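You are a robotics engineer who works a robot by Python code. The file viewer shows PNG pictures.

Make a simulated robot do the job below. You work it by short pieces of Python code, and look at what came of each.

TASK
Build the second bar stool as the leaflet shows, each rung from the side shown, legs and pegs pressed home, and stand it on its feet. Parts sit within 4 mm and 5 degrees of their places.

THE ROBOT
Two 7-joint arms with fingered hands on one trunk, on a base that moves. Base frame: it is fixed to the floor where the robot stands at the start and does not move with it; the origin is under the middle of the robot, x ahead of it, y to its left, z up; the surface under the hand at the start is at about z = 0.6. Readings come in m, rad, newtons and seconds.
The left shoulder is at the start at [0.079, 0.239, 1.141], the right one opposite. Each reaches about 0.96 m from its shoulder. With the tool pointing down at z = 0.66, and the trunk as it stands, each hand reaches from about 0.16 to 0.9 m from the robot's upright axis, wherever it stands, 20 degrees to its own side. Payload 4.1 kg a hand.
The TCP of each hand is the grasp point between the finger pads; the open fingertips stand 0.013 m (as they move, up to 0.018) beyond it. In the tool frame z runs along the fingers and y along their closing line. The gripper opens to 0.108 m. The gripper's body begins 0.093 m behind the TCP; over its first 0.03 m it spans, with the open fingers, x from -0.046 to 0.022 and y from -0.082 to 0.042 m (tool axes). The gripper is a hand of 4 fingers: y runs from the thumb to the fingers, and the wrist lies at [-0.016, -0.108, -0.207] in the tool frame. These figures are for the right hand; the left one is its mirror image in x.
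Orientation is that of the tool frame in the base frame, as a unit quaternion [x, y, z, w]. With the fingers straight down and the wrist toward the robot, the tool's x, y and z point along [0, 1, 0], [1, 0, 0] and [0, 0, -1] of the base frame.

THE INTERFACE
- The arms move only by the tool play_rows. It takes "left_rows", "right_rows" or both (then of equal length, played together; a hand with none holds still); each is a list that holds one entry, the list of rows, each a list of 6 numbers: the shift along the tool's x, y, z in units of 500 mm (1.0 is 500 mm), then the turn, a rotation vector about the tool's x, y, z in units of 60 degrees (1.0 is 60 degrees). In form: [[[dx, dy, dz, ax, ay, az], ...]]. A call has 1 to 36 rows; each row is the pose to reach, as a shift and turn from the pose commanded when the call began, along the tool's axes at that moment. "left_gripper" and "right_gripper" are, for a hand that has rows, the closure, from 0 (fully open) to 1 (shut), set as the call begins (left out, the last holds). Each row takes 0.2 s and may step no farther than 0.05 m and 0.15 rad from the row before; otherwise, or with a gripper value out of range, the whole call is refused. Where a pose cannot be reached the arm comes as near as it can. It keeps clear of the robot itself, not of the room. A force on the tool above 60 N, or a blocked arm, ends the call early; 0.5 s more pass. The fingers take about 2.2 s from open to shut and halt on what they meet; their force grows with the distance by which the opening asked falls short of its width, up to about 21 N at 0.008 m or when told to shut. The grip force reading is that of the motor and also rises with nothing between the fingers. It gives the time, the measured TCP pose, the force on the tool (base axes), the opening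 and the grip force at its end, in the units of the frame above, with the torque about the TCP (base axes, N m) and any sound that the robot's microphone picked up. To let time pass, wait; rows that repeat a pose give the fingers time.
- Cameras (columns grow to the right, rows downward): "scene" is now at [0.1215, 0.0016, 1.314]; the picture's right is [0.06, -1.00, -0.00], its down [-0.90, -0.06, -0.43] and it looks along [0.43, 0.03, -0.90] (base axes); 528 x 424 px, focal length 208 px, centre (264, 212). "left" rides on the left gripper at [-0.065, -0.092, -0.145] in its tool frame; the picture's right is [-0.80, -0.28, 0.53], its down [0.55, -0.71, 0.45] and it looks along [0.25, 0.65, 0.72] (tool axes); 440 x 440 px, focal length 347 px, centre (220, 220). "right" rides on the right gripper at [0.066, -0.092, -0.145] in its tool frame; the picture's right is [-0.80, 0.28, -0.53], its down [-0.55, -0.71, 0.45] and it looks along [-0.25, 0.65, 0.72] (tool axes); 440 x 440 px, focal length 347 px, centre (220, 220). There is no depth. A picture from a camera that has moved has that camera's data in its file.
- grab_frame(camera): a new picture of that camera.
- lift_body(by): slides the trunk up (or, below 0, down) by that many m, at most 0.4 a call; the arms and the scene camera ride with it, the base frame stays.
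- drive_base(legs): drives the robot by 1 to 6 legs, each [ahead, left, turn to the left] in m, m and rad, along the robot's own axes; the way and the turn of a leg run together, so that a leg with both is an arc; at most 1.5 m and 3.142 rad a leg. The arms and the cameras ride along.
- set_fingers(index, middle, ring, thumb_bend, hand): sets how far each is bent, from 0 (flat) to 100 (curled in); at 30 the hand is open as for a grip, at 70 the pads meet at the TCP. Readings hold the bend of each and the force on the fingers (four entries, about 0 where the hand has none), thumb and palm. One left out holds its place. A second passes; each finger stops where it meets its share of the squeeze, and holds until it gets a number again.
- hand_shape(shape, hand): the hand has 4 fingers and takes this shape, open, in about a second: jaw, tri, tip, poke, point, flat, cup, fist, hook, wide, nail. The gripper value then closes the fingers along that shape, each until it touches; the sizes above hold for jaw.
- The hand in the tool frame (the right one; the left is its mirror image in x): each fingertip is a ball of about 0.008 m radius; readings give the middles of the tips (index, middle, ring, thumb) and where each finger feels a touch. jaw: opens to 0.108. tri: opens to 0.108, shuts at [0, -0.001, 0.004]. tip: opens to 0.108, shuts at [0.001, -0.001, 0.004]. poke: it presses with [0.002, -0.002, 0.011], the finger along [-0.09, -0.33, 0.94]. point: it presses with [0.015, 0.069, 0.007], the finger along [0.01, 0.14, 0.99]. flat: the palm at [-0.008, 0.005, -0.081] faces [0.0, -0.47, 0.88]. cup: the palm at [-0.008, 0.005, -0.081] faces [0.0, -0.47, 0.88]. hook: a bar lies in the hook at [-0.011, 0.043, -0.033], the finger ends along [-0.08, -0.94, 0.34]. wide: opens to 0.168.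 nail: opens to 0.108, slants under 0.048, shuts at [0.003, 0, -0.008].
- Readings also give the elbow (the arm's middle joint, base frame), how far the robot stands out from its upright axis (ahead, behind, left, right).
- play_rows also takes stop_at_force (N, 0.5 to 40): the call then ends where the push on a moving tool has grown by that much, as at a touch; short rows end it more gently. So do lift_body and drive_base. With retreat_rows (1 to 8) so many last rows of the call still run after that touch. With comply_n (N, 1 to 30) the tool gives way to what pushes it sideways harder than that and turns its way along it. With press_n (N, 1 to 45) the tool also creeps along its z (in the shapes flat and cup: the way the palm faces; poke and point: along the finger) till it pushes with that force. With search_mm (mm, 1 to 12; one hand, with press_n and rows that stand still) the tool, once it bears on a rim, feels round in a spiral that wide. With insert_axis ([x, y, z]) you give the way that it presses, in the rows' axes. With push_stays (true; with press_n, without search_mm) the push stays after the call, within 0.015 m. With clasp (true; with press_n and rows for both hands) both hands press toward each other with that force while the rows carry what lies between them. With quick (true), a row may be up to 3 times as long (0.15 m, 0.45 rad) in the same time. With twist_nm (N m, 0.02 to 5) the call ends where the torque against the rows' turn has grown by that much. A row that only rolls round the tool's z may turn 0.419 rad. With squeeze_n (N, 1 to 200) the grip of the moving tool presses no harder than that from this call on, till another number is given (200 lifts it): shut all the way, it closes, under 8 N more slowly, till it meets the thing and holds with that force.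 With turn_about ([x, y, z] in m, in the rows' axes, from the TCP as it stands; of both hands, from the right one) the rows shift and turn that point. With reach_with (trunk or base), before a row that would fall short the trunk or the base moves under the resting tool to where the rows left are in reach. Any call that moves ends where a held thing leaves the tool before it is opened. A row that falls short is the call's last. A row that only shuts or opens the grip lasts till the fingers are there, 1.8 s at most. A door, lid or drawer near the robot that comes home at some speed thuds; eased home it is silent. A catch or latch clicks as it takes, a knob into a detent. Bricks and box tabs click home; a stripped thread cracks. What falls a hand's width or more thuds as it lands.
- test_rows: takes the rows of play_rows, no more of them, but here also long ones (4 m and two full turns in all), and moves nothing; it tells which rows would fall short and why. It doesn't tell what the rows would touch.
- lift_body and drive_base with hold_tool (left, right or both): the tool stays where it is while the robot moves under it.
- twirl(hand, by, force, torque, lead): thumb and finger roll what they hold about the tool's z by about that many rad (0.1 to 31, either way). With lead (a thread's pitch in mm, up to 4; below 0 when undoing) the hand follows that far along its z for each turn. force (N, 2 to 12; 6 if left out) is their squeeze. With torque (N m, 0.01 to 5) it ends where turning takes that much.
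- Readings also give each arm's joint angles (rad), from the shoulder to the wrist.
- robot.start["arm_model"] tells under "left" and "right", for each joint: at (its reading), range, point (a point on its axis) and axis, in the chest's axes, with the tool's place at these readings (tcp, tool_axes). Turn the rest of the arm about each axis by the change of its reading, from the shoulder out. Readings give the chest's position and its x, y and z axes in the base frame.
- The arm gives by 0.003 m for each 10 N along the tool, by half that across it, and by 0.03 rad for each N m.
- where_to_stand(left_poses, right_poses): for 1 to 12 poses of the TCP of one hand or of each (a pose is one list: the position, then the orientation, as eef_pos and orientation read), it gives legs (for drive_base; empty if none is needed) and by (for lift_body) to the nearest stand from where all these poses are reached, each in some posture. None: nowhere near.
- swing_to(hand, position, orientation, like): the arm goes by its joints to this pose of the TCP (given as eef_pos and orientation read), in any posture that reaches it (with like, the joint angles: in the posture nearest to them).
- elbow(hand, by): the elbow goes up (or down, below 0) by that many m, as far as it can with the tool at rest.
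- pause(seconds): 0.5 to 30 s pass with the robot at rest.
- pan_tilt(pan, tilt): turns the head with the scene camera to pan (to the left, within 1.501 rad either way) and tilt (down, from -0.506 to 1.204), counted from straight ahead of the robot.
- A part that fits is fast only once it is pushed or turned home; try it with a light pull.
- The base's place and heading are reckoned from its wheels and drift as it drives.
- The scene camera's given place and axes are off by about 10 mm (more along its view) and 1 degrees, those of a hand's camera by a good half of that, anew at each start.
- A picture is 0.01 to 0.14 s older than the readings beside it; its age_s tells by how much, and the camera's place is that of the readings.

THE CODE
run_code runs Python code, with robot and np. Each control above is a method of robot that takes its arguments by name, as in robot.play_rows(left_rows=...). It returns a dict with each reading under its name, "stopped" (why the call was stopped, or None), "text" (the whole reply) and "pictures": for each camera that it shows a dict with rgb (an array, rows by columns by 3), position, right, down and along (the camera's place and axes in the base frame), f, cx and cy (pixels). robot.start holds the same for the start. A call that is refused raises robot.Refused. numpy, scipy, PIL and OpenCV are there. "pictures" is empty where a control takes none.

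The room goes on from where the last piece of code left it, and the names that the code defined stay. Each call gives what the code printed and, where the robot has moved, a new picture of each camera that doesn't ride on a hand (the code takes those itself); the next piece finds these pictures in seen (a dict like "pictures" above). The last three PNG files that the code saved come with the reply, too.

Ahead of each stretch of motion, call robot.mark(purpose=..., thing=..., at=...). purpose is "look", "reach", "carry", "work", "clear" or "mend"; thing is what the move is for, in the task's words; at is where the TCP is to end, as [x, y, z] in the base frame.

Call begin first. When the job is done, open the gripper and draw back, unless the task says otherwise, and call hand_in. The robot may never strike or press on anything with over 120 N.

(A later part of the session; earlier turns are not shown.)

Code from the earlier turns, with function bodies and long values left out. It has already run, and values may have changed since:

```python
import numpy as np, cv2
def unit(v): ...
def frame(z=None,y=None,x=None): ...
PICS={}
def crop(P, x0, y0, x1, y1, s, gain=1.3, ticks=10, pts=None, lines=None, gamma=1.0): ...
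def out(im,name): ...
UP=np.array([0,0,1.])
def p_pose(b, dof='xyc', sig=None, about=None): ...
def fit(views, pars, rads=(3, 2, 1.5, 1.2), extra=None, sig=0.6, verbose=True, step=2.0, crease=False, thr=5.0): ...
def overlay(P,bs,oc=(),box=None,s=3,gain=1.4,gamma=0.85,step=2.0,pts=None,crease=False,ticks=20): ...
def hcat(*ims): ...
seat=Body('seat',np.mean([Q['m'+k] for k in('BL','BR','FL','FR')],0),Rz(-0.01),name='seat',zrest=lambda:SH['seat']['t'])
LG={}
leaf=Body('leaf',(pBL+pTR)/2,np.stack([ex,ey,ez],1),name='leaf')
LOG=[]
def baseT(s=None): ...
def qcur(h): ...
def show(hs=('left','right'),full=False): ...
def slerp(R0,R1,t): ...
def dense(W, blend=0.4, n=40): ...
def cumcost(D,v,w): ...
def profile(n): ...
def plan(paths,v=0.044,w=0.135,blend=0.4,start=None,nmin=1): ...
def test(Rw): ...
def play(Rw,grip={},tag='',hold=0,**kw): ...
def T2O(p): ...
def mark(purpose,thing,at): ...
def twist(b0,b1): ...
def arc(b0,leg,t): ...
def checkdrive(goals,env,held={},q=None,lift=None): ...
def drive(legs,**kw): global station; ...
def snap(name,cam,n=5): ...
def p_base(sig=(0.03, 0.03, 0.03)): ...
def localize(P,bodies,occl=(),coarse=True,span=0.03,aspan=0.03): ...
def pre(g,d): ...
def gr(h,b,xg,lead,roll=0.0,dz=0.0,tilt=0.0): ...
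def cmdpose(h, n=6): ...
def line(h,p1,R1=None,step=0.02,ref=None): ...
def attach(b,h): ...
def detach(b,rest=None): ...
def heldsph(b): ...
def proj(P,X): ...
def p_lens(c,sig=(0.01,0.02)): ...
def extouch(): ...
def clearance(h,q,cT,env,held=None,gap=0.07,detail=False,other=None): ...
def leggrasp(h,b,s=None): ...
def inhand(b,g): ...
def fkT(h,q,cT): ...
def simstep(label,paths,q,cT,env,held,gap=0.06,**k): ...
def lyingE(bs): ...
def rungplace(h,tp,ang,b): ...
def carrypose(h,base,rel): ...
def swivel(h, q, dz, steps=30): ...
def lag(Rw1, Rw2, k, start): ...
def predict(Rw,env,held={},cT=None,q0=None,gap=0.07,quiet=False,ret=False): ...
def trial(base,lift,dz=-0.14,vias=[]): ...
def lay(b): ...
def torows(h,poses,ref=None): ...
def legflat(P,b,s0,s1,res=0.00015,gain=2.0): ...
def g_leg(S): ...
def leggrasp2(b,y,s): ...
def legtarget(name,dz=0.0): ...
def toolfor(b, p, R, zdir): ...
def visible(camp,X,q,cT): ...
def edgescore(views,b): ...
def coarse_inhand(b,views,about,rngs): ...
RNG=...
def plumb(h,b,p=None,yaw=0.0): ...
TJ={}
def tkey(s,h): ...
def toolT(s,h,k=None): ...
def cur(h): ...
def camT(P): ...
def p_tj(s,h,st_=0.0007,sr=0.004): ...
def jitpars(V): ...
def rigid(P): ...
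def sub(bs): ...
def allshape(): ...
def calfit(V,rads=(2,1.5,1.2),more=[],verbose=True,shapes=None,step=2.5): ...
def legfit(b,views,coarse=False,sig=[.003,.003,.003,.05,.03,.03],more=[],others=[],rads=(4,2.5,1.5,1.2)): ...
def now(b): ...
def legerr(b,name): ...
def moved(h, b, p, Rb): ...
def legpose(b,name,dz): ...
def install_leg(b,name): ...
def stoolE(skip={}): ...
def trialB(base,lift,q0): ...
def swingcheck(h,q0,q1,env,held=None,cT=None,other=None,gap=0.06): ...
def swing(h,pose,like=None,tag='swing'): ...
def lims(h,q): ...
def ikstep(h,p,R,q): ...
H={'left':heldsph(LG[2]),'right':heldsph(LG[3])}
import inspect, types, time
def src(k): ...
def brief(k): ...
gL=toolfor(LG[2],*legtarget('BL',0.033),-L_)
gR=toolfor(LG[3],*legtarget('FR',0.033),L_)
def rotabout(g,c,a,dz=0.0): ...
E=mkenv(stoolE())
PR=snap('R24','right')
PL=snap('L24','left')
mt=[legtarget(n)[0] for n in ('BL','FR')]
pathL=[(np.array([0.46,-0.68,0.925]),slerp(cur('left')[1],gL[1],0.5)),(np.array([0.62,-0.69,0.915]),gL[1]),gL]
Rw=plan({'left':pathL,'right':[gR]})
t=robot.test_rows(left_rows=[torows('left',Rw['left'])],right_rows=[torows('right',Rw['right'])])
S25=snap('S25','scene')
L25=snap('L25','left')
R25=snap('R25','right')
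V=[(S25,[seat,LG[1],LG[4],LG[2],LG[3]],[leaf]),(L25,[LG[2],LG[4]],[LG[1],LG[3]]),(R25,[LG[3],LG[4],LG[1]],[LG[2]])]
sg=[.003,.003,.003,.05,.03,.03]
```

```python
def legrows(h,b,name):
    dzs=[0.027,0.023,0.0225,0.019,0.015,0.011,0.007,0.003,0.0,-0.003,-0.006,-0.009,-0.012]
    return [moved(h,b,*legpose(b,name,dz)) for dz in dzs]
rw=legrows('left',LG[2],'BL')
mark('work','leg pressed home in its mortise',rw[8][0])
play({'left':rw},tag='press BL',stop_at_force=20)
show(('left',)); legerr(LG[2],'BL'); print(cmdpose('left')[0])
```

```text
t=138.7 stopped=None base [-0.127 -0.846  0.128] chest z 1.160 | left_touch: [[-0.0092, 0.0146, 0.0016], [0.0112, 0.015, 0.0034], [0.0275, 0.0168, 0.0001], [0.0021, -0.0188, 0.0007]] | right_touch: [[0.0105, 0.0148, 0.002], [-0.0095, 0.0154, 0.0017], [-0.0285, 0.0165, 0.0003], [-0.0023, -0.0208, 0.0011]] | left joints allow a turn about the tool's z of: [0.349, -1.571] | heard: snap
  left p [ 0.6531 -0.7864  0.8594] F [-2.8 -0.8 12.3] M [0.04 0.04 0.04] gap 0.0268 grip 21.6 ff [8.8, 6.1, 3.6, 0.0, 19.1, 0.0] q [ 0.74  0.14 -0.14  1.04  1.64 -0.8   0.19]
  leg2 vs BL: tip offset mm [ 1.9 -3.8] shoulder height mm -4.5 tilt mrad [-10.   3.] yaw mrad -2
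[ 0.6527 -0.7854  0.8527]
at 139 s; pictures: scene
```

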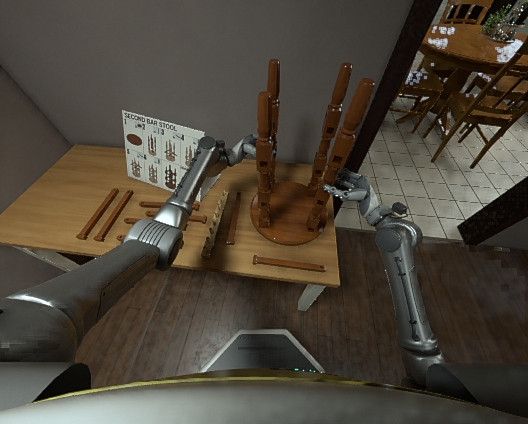

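```python
S26=snap('S26','scene'); R26=snap('R26','right'); L26=snap('L26','left')
V=[(S26,[seat,LG[1],LG[4],LG[3]],[leaf,LG[2]]),(R26,[LG[3],LG[4],LG[1]],[LG[2]])]
fit(V,[p_pose(LG[3],'xyzabc',sig=[.001,.001,.001,.01,.005,.005],about=[0,0,0.25]),p_pose(seat,'xyc',sig=[.002,.002,.01])]+jitpars(V),rads=(2.5,1.5,1.2))
legerr(LG[3],'FR')
rw=legrows('right',LG[3],'FR')
mark('work','leg pressed home in its mortise',rw[8][0])
play({'right':rw},tag='press FR',stop_at_force=20)
show(); legerr(LG[3],'FR'); print(cmdpose('right')[0])
```

```text
S26 n=636 med=0.25 | R26 n=860 med=0.35
   leg3:xyzabc [  0.   -0.1  -0.3 -10.5  17.3  -4.2] +- [0.  0.1 0.1 2.6 1.  0.8]
   seat:xyc [-0.5  0.3 -0.7] +- [0.5 0.5 1.4]
  leg3 vs FR: tip offset mm [2.6 2.8] shoulder height mm 34.8 tilt mrad [ -3. -20.] yaw mrad -13
t=141.0 stopped=stopped in row 8 (right hand): the force on the tool changed by as much as was asked; the commanded pose now lies on the row's line, as far along as the tool got base [-0.127 -0.846  0.128] chest z 1.160 | left_touch: [[-0.0084, 0.013, 0.0012], [0.0112, 0.0144, 0.0022], [0.0267, 0.0171, 0.0002], [0.0022, -0.0189, 0.0004]] | right_touch: [[0.0087, 0.0152, 0.0016], [-0.0127, 0.0178, 0.0039], [-0.0272, 0.0175, 0.0005], [-0.0022, -0.0197, 0.0005]] | right joints allow a turn about the tool's z of: [2.269, -0.175] | stopped in row 8 (right hand): the force on the tool changed by as much as was asked; the commanded pose now lies on the row's line, as far along as the tool got
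  left p [ 0.6537 -0.7858  0.8613] F [-4.2  0.4  3.9] M [ 0.04  0.01 -0.01] gap 0.0267 grip 20.5 ff [8.9, 5.0, 3.4, 0.0, 19.6, 0.0] q [ 0.74  0.14 -0.14  1.04  1.64 -0.8   0.2 ]
  right p [ 0.4666 -0.9652  0.8793] F [ 0.2 -0.9  1.6] M [-0.06 -0.28 -0.01] gap 0.0288 grip 20.9 ff [9.3, 8.8, 3.5, 0.0, 17.1, 0.0] q [-0.11  0.29 -0.05  2.16  1.   -0.57  0.92]
  leg3 vs FR: tip offset mm [4. 2.] shoulder height mm 16.4 tilt mrad [-20.  -8.] yaw mrad 2
[ 0.4677 -0.9651  0.8765]
at 141 s; pictures: scene
```

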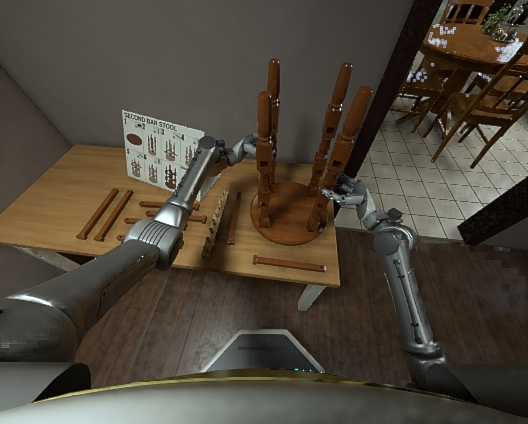

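```python
S27=snap('S27','scene',n=8); R27=snap('R27','right'); L27=snap('L27','left')
coarse_inhand(LG[3],[S27,R27],[0,0,0.25],RNG)
V=[(S27,[seat,LG[1],LG[4],LG[3]],[leaf,LG[2]]),(R27,[LG[3],LG[4],LG[1]],[LG[2]])]
fit(V,[p_pose(LG[3],'xyzabc',sig=[.003,.003,.003,.05,.03,.03],about=[0,0,0.25]),p_pose(seat,'xyc',sig=[.002,.002,.01])]+jitpars(V),rads=(3,2,1.5,1.2))
legerr(LG[3],'FR')
out(hcat(crop(S27,295,195,340,245,14,gain=2.0),overlay(S27,[seat,LG[3]],box=(295,195,340,245),s=14,gain=2.0,step=1.0)),'a.png')
out(overlay(R27,[LG[1],LG[4],LG[3]],[LG[2]],box=(0,0,440,440),s=2),'b.png')
```

```text
coarse [  2.   0.  -2. -50. -35. 100.] 3.03
S27 n=595 med=0.23 | R27 n=809 med=0.31
   leg3:xyzabc [  1.5   1.3  -2.2  49.8   7.7 -43.6] +- [0.1 0.1 0.1 2.6 1.2 1.1]
   seat:xyc [-0.3 -0.   0.8] +- [0.5 0.5 1.5]
  leg3 vs FR: tip offset mm [-12.4  -5.3] shoulder height mm 21.2 tilt mrad [43.  5.] yaw mrad -11
at 141 s; pictures: a.png, b.png
```

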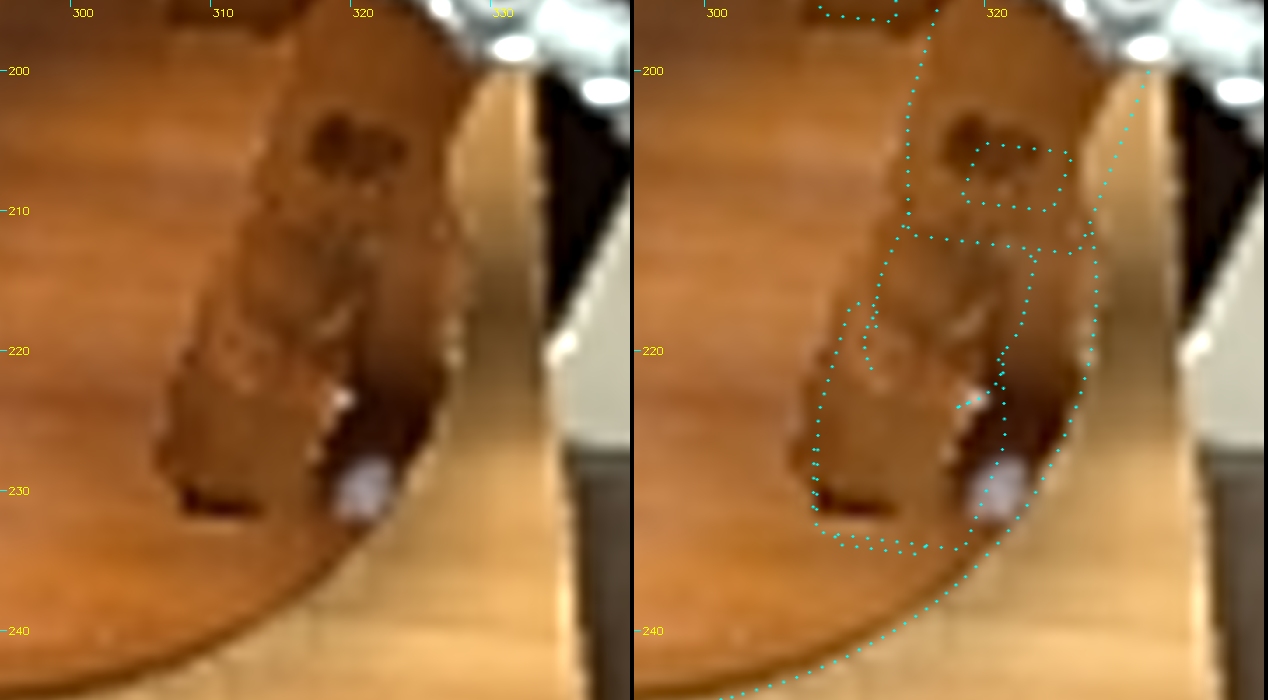

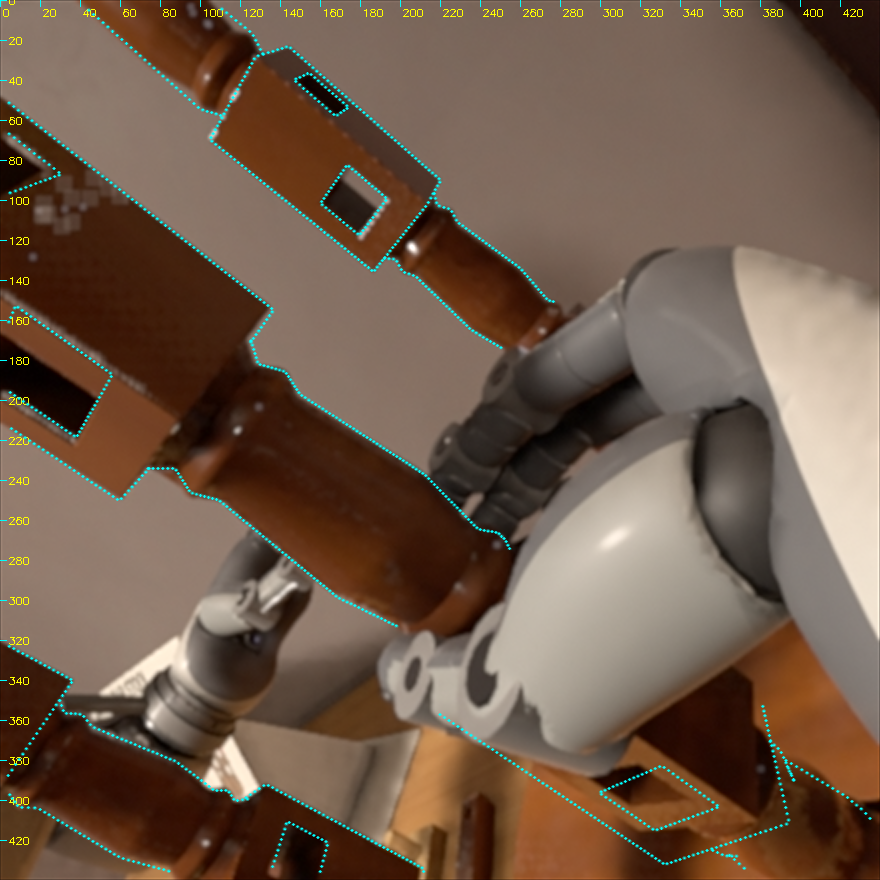

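```python
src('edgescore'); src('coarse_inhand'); print(RNG)
b=LG[3]; keep0=(b.t.copy(),b.R.copy())
res_=[]
tp,tR=cur('right'); pt,Rt=legpose(b,'FR',0.0195)
for ox in (0,0.006,0.012):
  for oy in (0,0.006):
    tip=pt+np.array([ox,oy,-0.0195]); 
    c=tp+tR@np.array([0.0,-0.003,0.0065])
    z=unit(c-tip); Rw_=frame(z=z,x=Rt[:,0]); pw=tip+z*0.0195
    b.t=tR.T@(pw-tp); b.R=tR.T@Rw_
    coarse_inhand(b,[S27,R27],[0,0,0.25],RNG)
    V=[(S27,[b],[leaf,LG[2]]),(R27,[b],[LG[2]])]
    fit(V,[p_pose(b,'xyzabc',sig=[.003,.003,.003,.05,.03,.03],about=[0,0,0.25])]+jitpars(V),rads=(3,2,1.5,1.2),verbose=False)
    sc=edgescore([S27,R27],b); legerr(b,'FR'); print(ox,oy,sc); res_.append((b.t.copy(),b.R.copy()))
```

```text
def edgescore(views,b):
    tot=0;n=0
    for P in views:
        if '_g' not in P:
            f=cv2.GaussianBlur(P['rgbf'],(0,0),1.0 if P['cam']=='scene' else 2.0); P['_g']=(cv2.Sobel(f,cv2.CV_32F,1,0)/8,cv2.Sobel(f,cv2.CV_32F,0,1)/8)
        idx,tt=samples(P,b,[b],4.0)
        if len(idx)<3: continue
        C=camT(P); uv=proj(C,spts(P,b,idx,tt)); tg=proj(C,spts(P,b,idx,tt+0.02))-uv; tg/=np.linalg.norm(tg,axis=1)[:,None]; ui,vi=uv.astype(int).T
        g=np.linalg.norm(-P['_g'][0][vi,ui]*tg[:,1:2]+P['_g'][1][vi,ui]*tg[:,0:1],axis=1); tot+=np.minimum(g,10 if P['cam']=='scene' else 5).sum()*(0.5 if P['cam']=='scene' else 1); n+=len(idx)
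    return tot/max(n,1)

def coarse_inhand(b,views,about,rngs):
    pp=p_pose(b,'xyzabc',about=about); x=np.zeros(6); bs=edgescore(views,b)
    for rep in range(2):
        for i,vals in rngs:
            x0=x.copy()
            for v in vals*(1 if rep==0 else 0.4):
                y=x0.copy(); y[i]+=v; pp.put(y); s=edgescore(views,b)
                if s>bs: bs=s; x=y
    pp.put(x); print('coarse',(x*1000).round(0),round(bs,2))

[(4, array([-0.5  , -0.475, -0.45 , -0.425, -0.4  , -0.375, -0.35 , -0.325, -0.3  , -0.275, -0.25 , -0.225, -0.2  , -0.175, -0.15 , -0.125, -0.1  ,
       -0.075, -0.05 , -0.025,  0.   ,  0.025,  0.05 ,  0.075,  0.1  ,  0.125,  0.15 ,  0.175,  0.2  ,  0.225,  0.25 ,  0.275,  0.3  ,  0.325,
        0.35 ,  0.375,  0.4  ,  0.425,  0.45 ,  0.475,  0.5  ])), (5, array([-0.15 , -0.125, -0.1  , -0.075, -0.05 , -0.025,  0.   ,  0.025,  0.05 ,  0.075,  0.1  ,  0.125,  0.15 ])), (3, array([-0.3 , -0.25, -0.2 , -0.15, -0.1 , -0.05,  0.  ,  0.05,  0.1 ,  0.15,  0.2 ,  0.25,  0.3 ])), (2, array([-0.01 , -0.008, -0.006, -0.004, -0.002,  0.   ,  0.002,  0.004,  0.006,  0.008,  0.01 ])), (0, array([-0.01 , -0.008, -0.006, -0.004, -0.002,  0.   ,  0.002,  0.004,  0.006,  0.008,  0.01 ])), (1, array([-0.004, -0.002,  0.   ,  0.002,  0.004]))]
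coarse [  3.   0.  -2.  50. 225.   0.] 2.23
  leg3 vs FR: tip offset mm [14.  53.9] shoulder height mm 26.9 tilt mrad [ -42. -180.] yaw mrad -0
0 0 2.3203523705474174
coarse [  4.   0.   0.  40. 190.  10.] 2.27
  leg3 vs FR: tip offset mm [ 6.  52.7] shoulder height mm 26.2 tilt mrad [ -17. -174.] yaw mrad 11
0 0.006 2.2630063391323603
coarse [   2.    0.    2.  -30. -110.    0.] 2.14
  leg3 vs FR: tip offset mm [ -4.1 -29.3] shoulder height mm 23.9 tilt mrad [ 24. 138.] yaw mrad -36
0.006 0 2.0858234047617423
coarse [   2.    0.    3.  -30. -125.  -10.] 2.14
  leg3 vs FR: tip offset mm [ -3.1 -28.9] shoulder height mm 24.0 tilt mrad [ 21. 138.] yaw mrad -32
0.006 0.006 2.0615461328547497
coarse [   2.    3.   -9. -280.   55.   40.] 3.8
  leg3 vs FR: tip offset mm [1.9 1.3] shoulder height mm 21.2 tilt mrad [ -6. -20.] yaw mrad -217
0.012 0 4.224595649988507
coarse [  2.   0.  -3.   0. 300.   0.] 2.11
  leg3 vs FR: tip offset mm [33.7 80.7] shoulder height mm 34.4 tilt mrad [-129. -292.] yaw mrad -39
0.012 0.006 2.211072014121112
at 141 s; pictures: none, as the robot has not moved
```

```python
b.t,b.R=res_[4][0].copy(),res_[4][1].copy()
V=[(S27,[seat,LG[1],LG[4],LG[3]],[leaf,LG[2]]),(R27,[LG[3],LG[4],LG[1]],[LG[2]])]
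fit(V,[p_pose(LG[3],'xyzabc',sig=[.003,.003,.003,.05,.03,.03],about=[0,0,0.25]),p_pose(seat,'xyc',sig=[.001,.001,.005])]+jitpars(V),rads=(3,2,1.5,1.2))
legerr(LG[3],'FR'); print(b.t,b.R)
out(hcat(crop(S27,295,195,340,245,14,gain=2.0),overlay(S27,[seat,LG[3]],box=(295,195,340,245),s=14,gain=2.0,step=1.0)),'a.png')
out(hcat(overlay(R27,[LG[1],LG[4],LG[3]],[LG[2]],box=(0,0,440,440),s=1.5),overlay(R26,[LG[1],LG[4]],[LG[2],LG[3]],box=(0,0,440,440),s=1.5)),'b.png')
for x in LOG[-3:]:
    r=x[1] if isinstance(x[1],dict) else x[-1]
    print([type(y) for y in x])
```

```text
S27 n=672 med=0.24 | R27 n=946 med=0.33
   leg3:xyzabc [-0.  -0.1 -0.1  0.2  0.6 -0.7] +- [0.  0.1 0.1 2.1 0.8 0.6]
   seat:xyc [-0.4  0.1  1.7] +- [0.4 0.4 1.4]
  leg3 vs FR: tip offset mm [2.2 1.6] shoulder height mm 21.4 tilt mrad [ -6. -20.] yaw mrad -222
[-0.2276 -0.0063  0.0102] [[-0.0578 -0.0171  0.9982]
 [ 0.0293  0.9994  0.0188]
 [-0.9979  0.0304 -0.0573]]
[<class 'str'>, <class 'int'>, <class 'dict'>]
[<class 'str'>, <class 'int'>, <class 'dict'>]
[<class 'str'>, <class 'int'>, <class 'dict'>]
at 141 s; pictures: a.png, b.png
```

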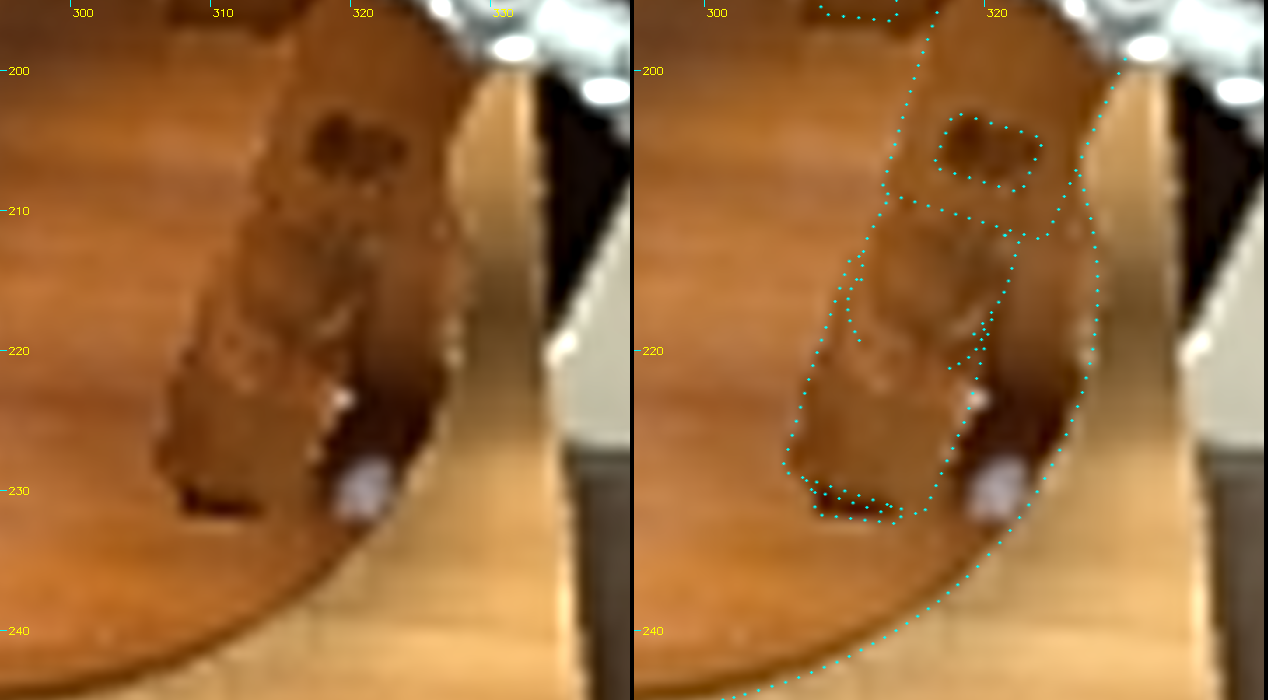

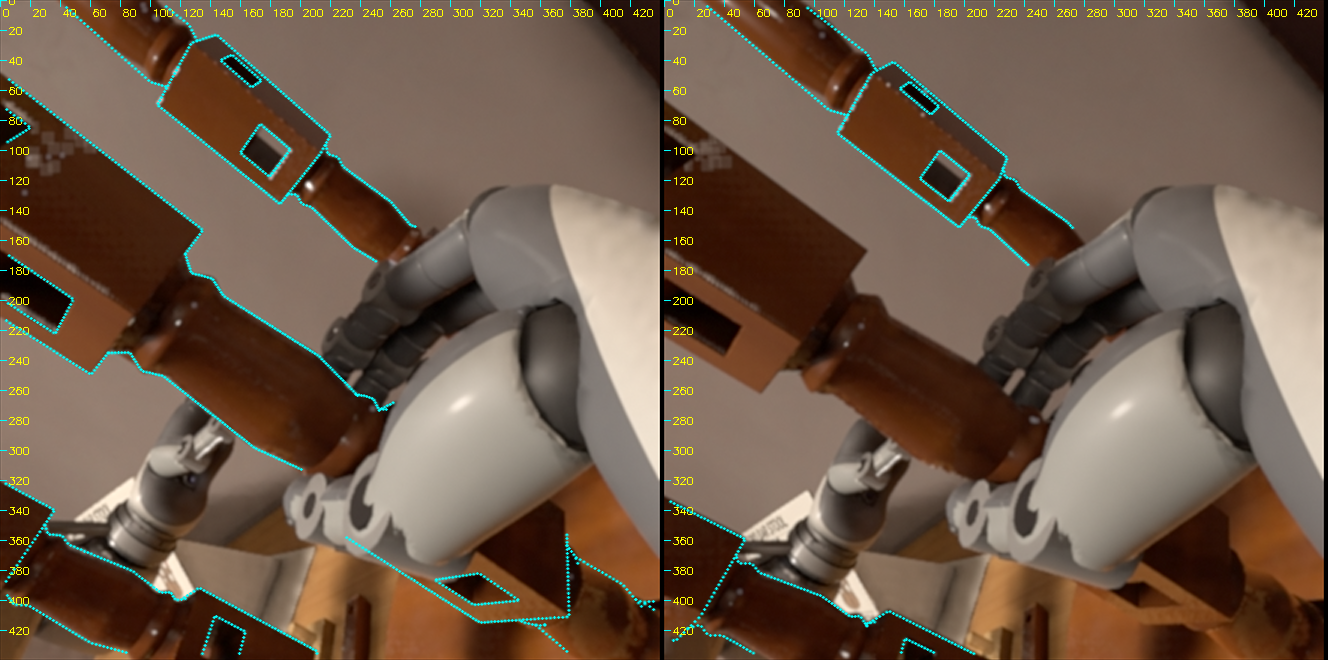

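```python
k27=(b.t.copy(),b.R.copy())
b.t=b.t-b.R[:,2]*0.004
V=[(S26,[LG[3]],[leaf,LG[2]]),(R26,[LG[3]],[LG[2]])]
coarse_inhand(b,[S26,R26],[0,0,0.25],RNG[1:])
fit(V,[p_pose(LG[3],'xyzabc',sig=[.003,.003,.003,.05,.03,.03],about=[0,0,0.25])]+jitpars(V),rads=(4,3,2,1.5,1.2))
print(edgescore([S26,R26],b)); print('26',b.t+b.R[:,2]*0.232,b.R)
out(overlay(R26,[LG[3]],[LG[2]],box=(0,0,440,440),s=1.5),'a.png')
b.t,b.R=k27[0].copy(),k27[1].copy(); print('27',b.t+b.R[:,2]*0.228,b.R)
show(('right',),full=True)
```

```text
coarse [  0.   0.   2.   0.   0. -65.] 3.63
S26 n=191 med=0.21 | R26 n=414 med=0.31
   leg3:xyzabc [ -0.1  -1.4   2.1 -24.4   4.9  40. ] +- [0.  0.1 0.2 2.3 1.7 1.1]
4.100270299511609
26 [-0.     -0.0029  0.0014] [[-0.0614  0.0079  0.9981]
 [ 0.0063  1.     -0.0075]
 [-0.9981  0.0059 -0.0615]]
27 [ 0.     -0.002  -0.0028] [[-0.0578 -0.0171  0.9982]
 [ 0.0293  0.9994  0.0188]
 [-0.9979  0.0304 -0.0573]]
t=141.0 stopped=stopped in row 8 (right hand): the force on the tool changed by as much as was asked; the commanded pose now lies on the row's line, as far along as the tool got base [-0.127 -0.846  0.128] chest z 1.160 | left_touch: [[-0.0084, 0.013, 0.0012], [0.0112, 0.0144, 0.0022], [0.0267, 0.0171, 0.0002], [0.0022, -0.0189, 0.0004]] | right_touch: [[0.0087, 0.0152, 0.0016], [-0.0127, 0.0178, 0.0039], [-0.0272, 0.0175, 0.0005], [-0.0022, -0.0197, 0.0005]] | right joints allow a turn about the tool's z of: [2.269, -0.175] | stopped in row 8 (right hand): the force on the tool changed by as much as was asked; the commanded pose now lies on the row's line, as far along as the tool got
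  right p [ 0.4666 -0.9652  0.8793] F [ 0.2 -0.9  1.6] M [-0.06 -0.28 -0.01] gap 0.0288 grip 20.9 ff [9.3, 8.8, 3.5, 0.0, 17.1, 0.0] q [-0.11  0.29 -0.05  2.16  1.   -0.57  0.92]
     tips [[0.009, 0.0192, 0.0044], [-0.0092, 0.0208, 0.0039], [-0.027, 0.0234, -0.0006], [-0.0011, -0.0243, 0.0024]] bend [61.0, 61.0, 59.0, 57.0]
at 141 s; pictures: a.png
```

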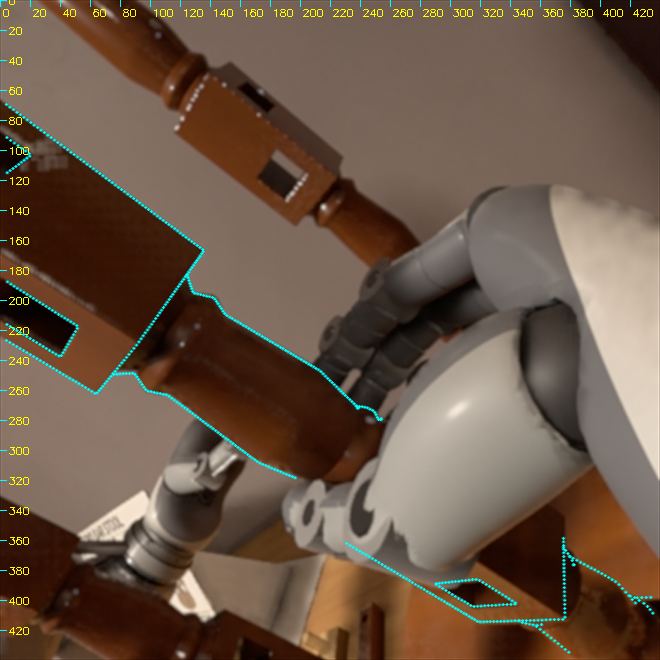

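```python
g=moved('right',b,*legpose(b,'FR',0.028)); c=cur('right')
rw=[(c[0]+UP*0.005,c[1]),(g[0]*0.6+0.4*(c[0]+UP*0.006),slerp(c[1],g[1],0.4)),(g[0],slerp(c[1],g[1],0.8)),g]
mark('mend','FR leg turned square to its mortise',g[0])
play({'right':rw},tag='square FR')
show(('right',))
S28=snap('S28','scene',n=6); R28=snap('R28','right')
coarse_inhand(b,[S28,R28],[0,0,0.25],[RNG[2]])
V=[(S28,[seat,LG[1],LG[4],LG[3]],[leaf,LG[2]]),(R28,[LG[3],LG[4],LG[1]],[LG[2]])]
fit(V,[p_pose(LG[3],'xyzabc',sig=[.003,.003,.003,.05,.03,.03],about=[0,0,0.25]),p_pose(seat,'xyc',sig=[.001,.001,.005])]+jitpars(V),rads=(4,3,2,1.5,1.2))
legerr(LG[3],'FR'); print(edgescore([S28,R28],b))
out(hcat(crop(S28,295,195,340,245,12,gain=2.0),overlay(S28,[seat,LG[3]],box=(295,195,340,245),s=12,gain=2.0,step=1.0),overlay(R28,[LG[1],LG[4],LG[3]],[LG[2]],box=(0,0,440,440),s=1.35)),'a.png')
```

```text
t=142.3 stopped=None base [-0.126 -0.846  0.128] chest z 1.161 | left_touch: [[-0.0081, 0.0126, 0.0025], [0.0101, 0.0131, 0.0014], [0.0275, 0.0168, 0.0002], [0.0022, -0.019, 0.0007]] | right_touch: [[0.0081, 0.0155, 0.0027], [-0.0124, 0.0172, 0.0054], [-0.0266, 0.0165, 0.0003], [-0.0018, -0.0196, 0.0008]] | right joints allow a turn about the tool's z of: [3.142, -3.316]
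  right p [ 0.4651 -0.9617  0.8837] F [ 0.2 -0.2 -2.6] M [-0.02  0.01  0.02] gap 0.0288 grip 21.5 ff [11.1, 6.1, 2.7, 0.0, 17.1, 0.0] q [-0.02  0.51 -0.07  2.09  1.4  -0.62  0.76]
coarse [  0.   0.   0. 160.   0.   0.] 2.72
S28 n=644 med=0.23 | R28 n=790 med=0.45
   leg3:xyzabc [-1.4 -0.4 -1.3 13.2 25.8 -8.5] +- [0.1 0.1 0.1 4.1 1.  1.1]
   seat:xyc [ 0.4  0.3 -3. ] +- [0.5 0.4 1.4]
  leg3 vs FR: tip offset mm [-6.1  2.6] shoulder height mm 24.8 tilt mrad [ 23. -18.] yaw mrad 180
3.057920155719339
at 142 s; pictures: scene, a.png
```

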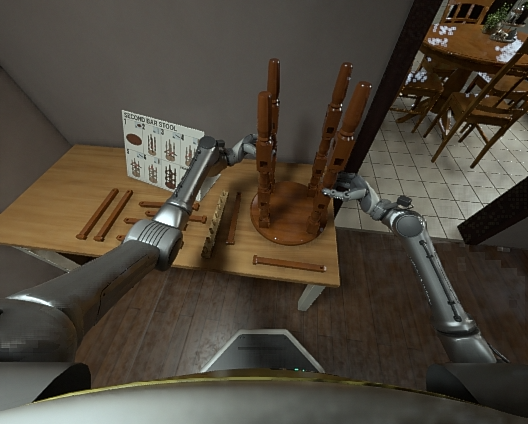

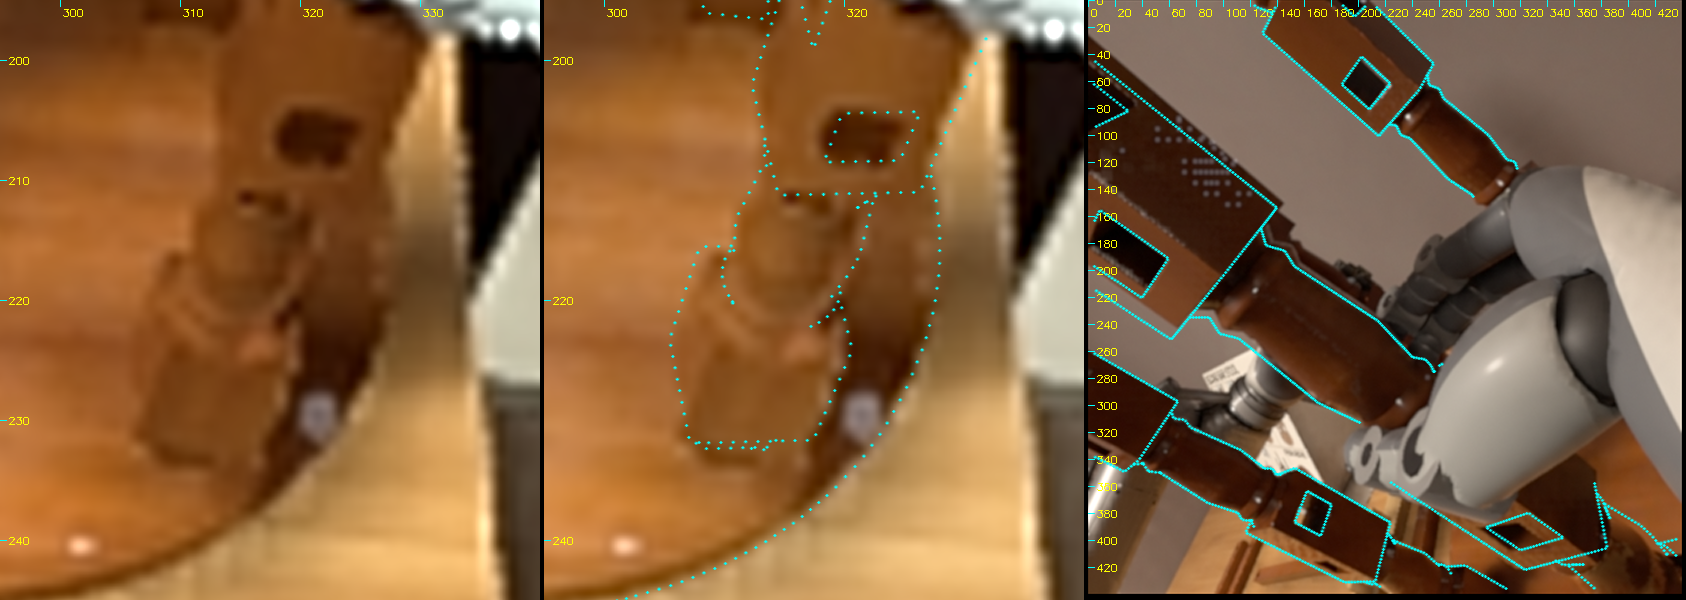

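```python
def multifit(b,views,starts,about,sig,occ=[],rads=(5,3,2,1.5,1.2),top=3):
    t0,R0=b.t.copy(),b.R.copy(); R_=[]; TJ0={k:v.copy() if hasattr(v,'copy') else v for k,v in TJ.items()}
    for s in starts:
        b.t,b.R=t0.copy(),R0.copy(); p_pose(b,'xyzabc',about=about).put(np.array(s,float))
        V=[(P,[b],occ) for P in views]
        try: fit(V,[p_pose(b,'xyzabc',sig=sig,about=about)],rads=rads,verbose=False,step=4.0)
        except Exception as e: continue
        R_.append((edgescore(views,b),b.t.copy(),b.R.copy()))
    R_.sort(key=lambda x:-x[0]); print('scores',[round(x[0],2) for x in R_[:8]]); b.t,b.R=R_[0][1],R_[0][2]
    return R_
b.t,b.R=k27[0].copy(),k27[1].copy()
t0=time.time()
LS=[(0,0,0,a,bb,c) for a in (0,-0.12,0.12) for bb in (0,-0.03,0.03) for c in (0,-0.03,0.03)]
R_=multifit(b,[S28,R28],LS,[0,0,0.25],[.003,.003,.003,.1,.03,.03],occ=[leaf])
print(time.time()-t0)
V=[(S28,[seat,LG[1],LG[4],LG[3]],[leaf,LG[2]]),(R28,[LG[3],LG[4],LG[1]],[LG[2]])]
fit(V,[p_pose(LG[3],'xyzabc',sig=[.003,.003,.003,.05,.03,.03],about=[0,0,0.25]),p_pose(seat,'xyc',sig=[.001,.001,.005])]+jitpars(V),rads=(2,1.5,1.2))
legerr(LG[3],'FR'); print(edgescore([S28,R28],b))
out(hcat(crop(S28,295,195,340,245,12,gain=2.0),overlay(S28,[seat,LG[3]],box=(295,195,340,245),s=12,gain=2.0,step=1.0),overlay(R28,[LG[1],LG[4],LG[3]],[LG[2]],box=(0,0,440,440),s=1.35)),'a.png')
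```

```text
scores [np.float64(3.97), np.float64(3.97), np.float64(3.97), np.float64(3.96), np.float64(3.96), np.float64(3.96), np.float64(3.96), np.float64(3.96)]
6.4658732414245605
S28 n=649 med=0.22 | R28 n=1080 med=0.38
   leg3:xyzabc [-0.   0.1  0.2  0.9  0.3  0.4] +- [0.  0.1 0.1 2.1 0.8 0.6]
   seat:xyc [-0.3  0.   0.9] +- [0.4 0.4 1.3]
  leg3 vs FR: tip offset mm [-13.    3.8] shoulder height mm 24.7 tilt mrad [ 53. -24.] yaw mrad 8
3.9625699992843044
at 142 s; pictures: a.png
```

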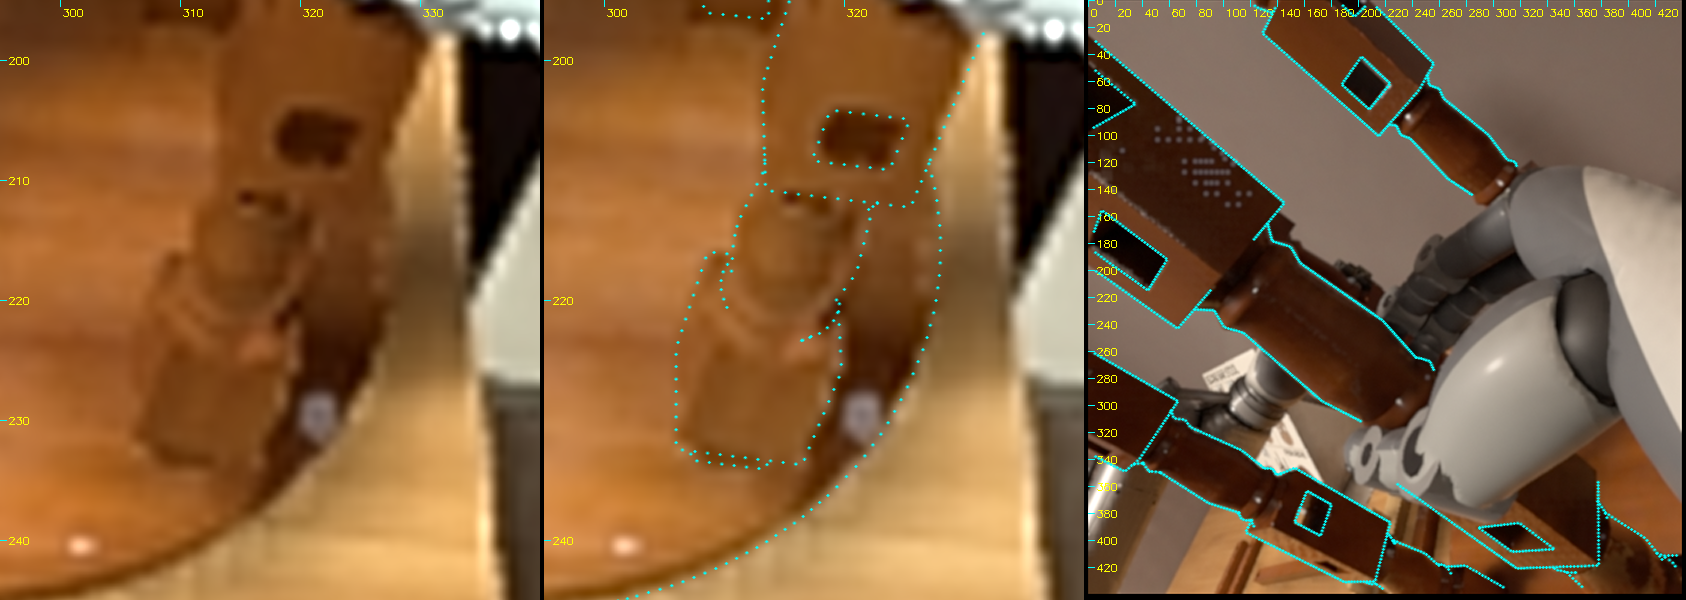

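```python
g=moved('right',b,*legpose(b,'FR',0.0235)); c=cur('right')
mark('mend','FR leg plumb over its mortise',g[0])
play({'right':[((g[0]+c[0])/2+UP*0.001,slerp(c[1],g[1],0.5)),g]},tag='plumb FR')
show(('right',))
S29=snap('S29','scene',n=6); R29=snap('R29','right')
LS2=[(0,0,0,a,bb,c) for a in (0,0.2,-0.2) for bb in (0,-0.03,0.03) for c in (0,)]
R_=multifit(b,[S29,R29],LS2,[0,0,0.25],[.003,.003,.003,.1,.03,.03],occ=[leaf])
V=[(S29,[seat,LG[1],LG[4],LG[3]],[leaf,LG[2]]),(R29,[LG[3],LG[4],LG[1]],[LG[2]])]
fit(V,[p_pose(LG[3],'xyzabc',sig=[.003,.003,.003,.05,.03,.03],about=[0,0,0.25]),p_pose(seat,'xyc',sig=[.001,.001,.005])]+jitpars(V),rads=(2,1.5,1.2))
legerr(LG[3],'FR'); print(edgescore([S29,R29],b))
out(hcat(crop(S29,295,195,340,245,12,gain=2.0),overlay(S29,[seat,LG[3]],box=(295,195,340,245),s=12,gain=2.0,step=1.0),overlay(R29,[LG[1],LG[4],LG[3]],[LG[2]],box=(0,0,440,440),s=1.35)),'a.png')
```

```text
t=143.9 stopped=None base [-0.126 -0.846  0.128] chest z 1.161 | left_touch: [[-0.0092, 0.0127, 0.0015], [0.0095, 0.0139, 0.0015], [0.0272, 0.0168, 0.0001], [0.0014, -0.0188, 0.001]] | right_touch: [[0.0081, 0.0153, 0.0015], [-0.0119, 0.0159, 0.0033], [-0.0286, 0.0164, -0.0002], [-0.0017, -0.0193, 0.0019]] | right joints allow a turn about the tool's z of: [3.142, -3.316]
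  right p [ 0.4662 -0.9598  0.882 ] F [-0.9 -0.  -3.8] M [ 0.05 -0.06  0.  ] gap 0.0281 grip 21.2 ff [10.9, 4.1, 2.7, 0.0, 16.7, 0.1] q [-0.02  0.51 -0.08  2.09  1.4  -0.6   0.7 ]
scores [np.float64(3.87), np.float64(3.86), np.float64(3.86), np.float64(3.86), np.float64(3.86), np.float64(3.86), np.float64(3.64), np.float64(3.63)]
S29 n=653 med=0.21 | R29 n=1075 med=0.36
   leg3:xyzabc [ 0.   0.   0.2  0.7  1.7 -0.2] +- [0.  0.1 0.1 2.  0.7 0.6]
   seat:xyc [ 0.1 -0.2  0.3] +- [0.4 0.4 1.4]
  leg3 vs FR: tip offset mm [1.1 4.7] shoulder height mm 22.4 tilt mrad [ -1. -18.] yaw mrad 5
3.889420979872021
at 144 s; pictures: scene, a.png
```

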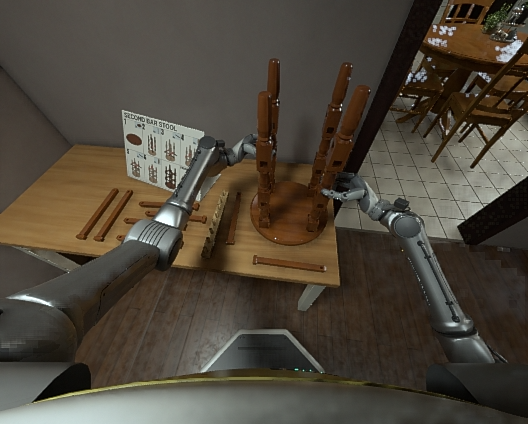

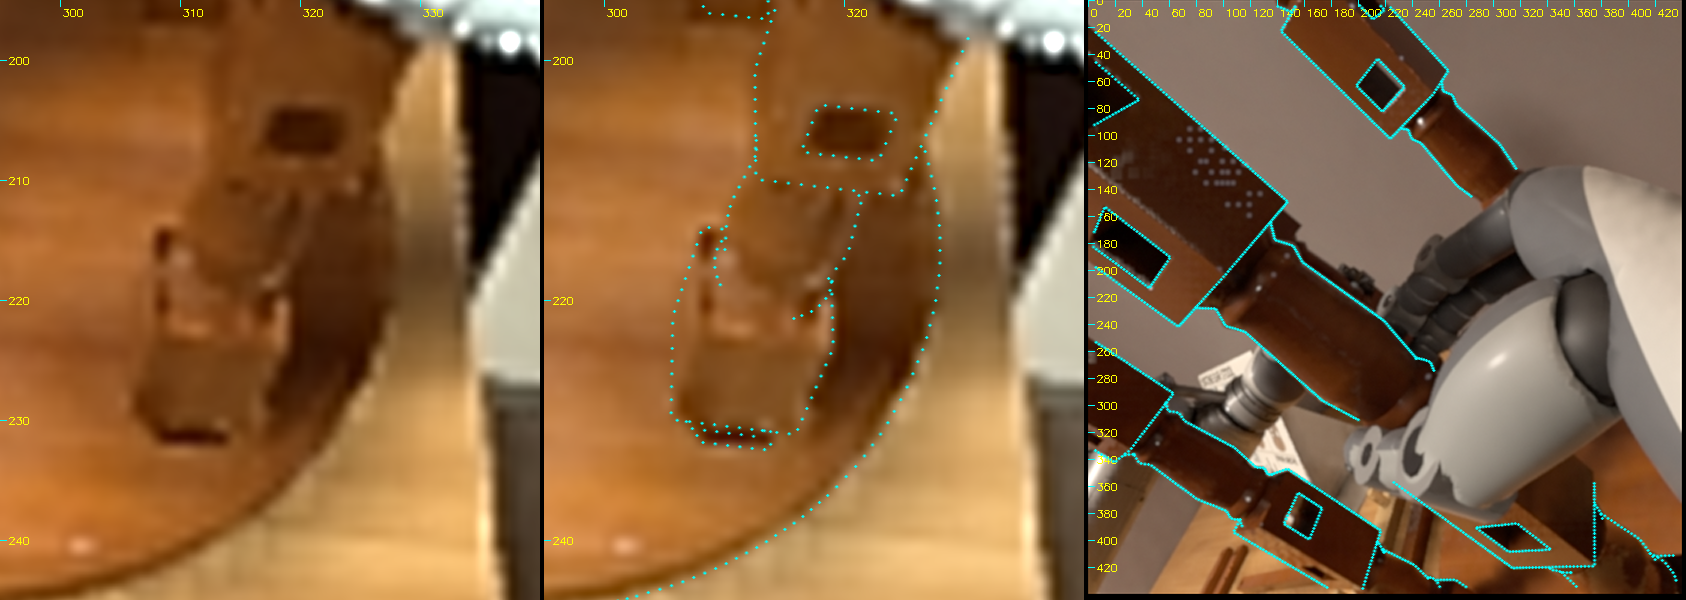

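```python
p,Rb=now(b); pt,Rt=legtarget('FR'); tip=p-Rb[:,2]*0.0195; d=np.r_[(pt-tip)[:2],0]; c=cur('right')
gfin=moved('right',b,*legpose(b,'FR',0.0))
rw=[(c[0]+d,c[1]),(c[0]+d-UP*0.001,c[1]),(c[0]+d-UP*0.004,c[1]),(c[0]+d-UP*0.008,c[1])]
for k,dz in enumerate([0.010,0.006,0.003,0,-0.003,-0.006,-0.009,-0.012]):
    t=min(1,(k+1)/3); pp=(c[0]+d)*(1-t)+gfin[0]*t; pp[2]=gfin[0][2]+dz-0.002; rw.append((pp,c[1]))
mark('work','leg pressed home in its mortise',gfin[0])
play({'right':rw},tag='press FR 2',stop_at_force=20)
show(); legerr(LG[3],'FR'); print(cmdpose('right')[0])
```

```text
t=147.0 stopped=stopped in row 12 (right hand): the force on the tool changed by as much as was asked; the commanded pose now lies on the row's line, as far along as the tool got base [-0.127 -0.846  0.128] chest z 1.161 | left_touch: [[-0.0091, 0.013, 0.0015], [0.0102, 0.0145, 0.0024], [0.0274, 0.0164, -0.0015], [0.0019, -0.0186, 0.0018]] | right_touch: [[0.0086, 0.0152, 0.0024], [-0.0121, 0.0175, 0.0044], [-0.0267, 0.0167, -0.0006], [-0.0017, -0.0178, 0.0015]] | right joints allow a turn about the tool's z of: [3.316, -3.316] | heard: snap | stopped in row 12 (right hand): the force on the tool changed by as much as was asked; the commanded pose now lies on the row's line, as far along as the tool got
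  left p [ 0.6536 -0.7859  0.8614] F [-2.3 -0.4  1.9] M [0.   0.01 0.  ] gap 0.0253 grip 21.1 ff [8.7, 4.5, 4.1, 0.1, 19.3, 0.0] q [ 0.74  0.14 -0.14  1.05  1.64 -0.8   0.2 ]
  right p [ 0.4633 -0.9593  0.8569] F [-1.3  0.9 -0.6] M [ 0.01 -0.04  0.03] gap 0.029 grip 21.3 ff [10.6, 7.1, 3.0, 0.1, 18.5, 0.0] q [-0.03  0.49 -0.08  2.03  1.49 -0.59  0.58]
  leg3 vs FR: tip offset mm [0.9 8.7] shoulder height mm -3.1 tilt mrad [-11. -30.] yaw mrad 4
[ 0.4648 -0.9593  0.8572]
at 147 s; pictures: scene
```

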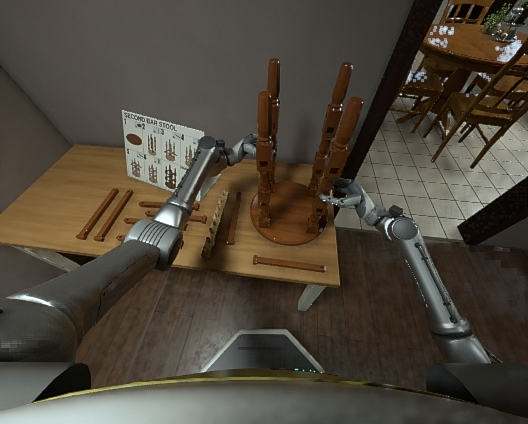

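```python
S30=snap('S30','scene',n=6); R30=snap('R30','right'); L30=snap('L30','left')
install_leg(LG[2],'BL'); install_leg(LG[3],'FR'); H={}
legs=[LG[1],LG[2],LG[3],LG[4]]
V=[(S30,[seat]+legs,[leaf]),(R30,legs,[]),(L30,legs,[])]
fit(V,[p_pose(seat,'xyc',sig=[.002,.002,.01])]+jitpars(V),rads=(4,3,2,1.5,1.2))
sv={k:(l.t.copy(),l.R.copy()) for k,l in LG.items()}
fit(V,[p_pose(l,'zabc',sig=[.005,.02,.02,.05],about=[0,0,0]) for l in legs]+jitpars(V),rads=(2,1.5,1.2))
for k,l in LG.items(): l.t,l.R=sv[k]
out(overlay(S30,[seat]+legs,box=(230,40,390,260),s=4),'a.png')
out(hcat(overlay(R30,legs,box=(0,0,440,440),s=1.5),overlay(L30,legs,box=(0,0,440,440),s=1.5)),'b.png')
print(seat.t,seat.R)
```

```text
S30 n=744 med=0.21 | R30 n=1090 med=0.41 | L30 n=908 med=0.22
   seat:xyc [-0.3 -0.   0.2] +- [0.4 0.4 1.1]
S30 n=741 med=0.22 | R30 n=1089 med=0.35 | L30 n=914 med=0.26
   leg1:zabc [ -0.2  -0.8  -0.3 -12.1] +- [0.4 0.8 1.1 4.1]
   leg2:zabc [-0.1 -0.4 -0.8  0. ] +- [0.4 0.9 1.3 2.1]
   leg3:zabc [-0.7  0.2 -1.5  8.7] +- [0.3 0.8 1.  2.2]
   leg4:zabc [-0.1  0.5  1.2 -3. ] +- [0.4 0.8 1.3 3.5]
[ 0.5565 -0.872   0.6324] [[ 1.      0.0066  0.    ]
 [-0.0066  1.      0.    ]
 [ 0.      0.      1.    ]]
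at 147 s; pictures: a.png, b.png
```

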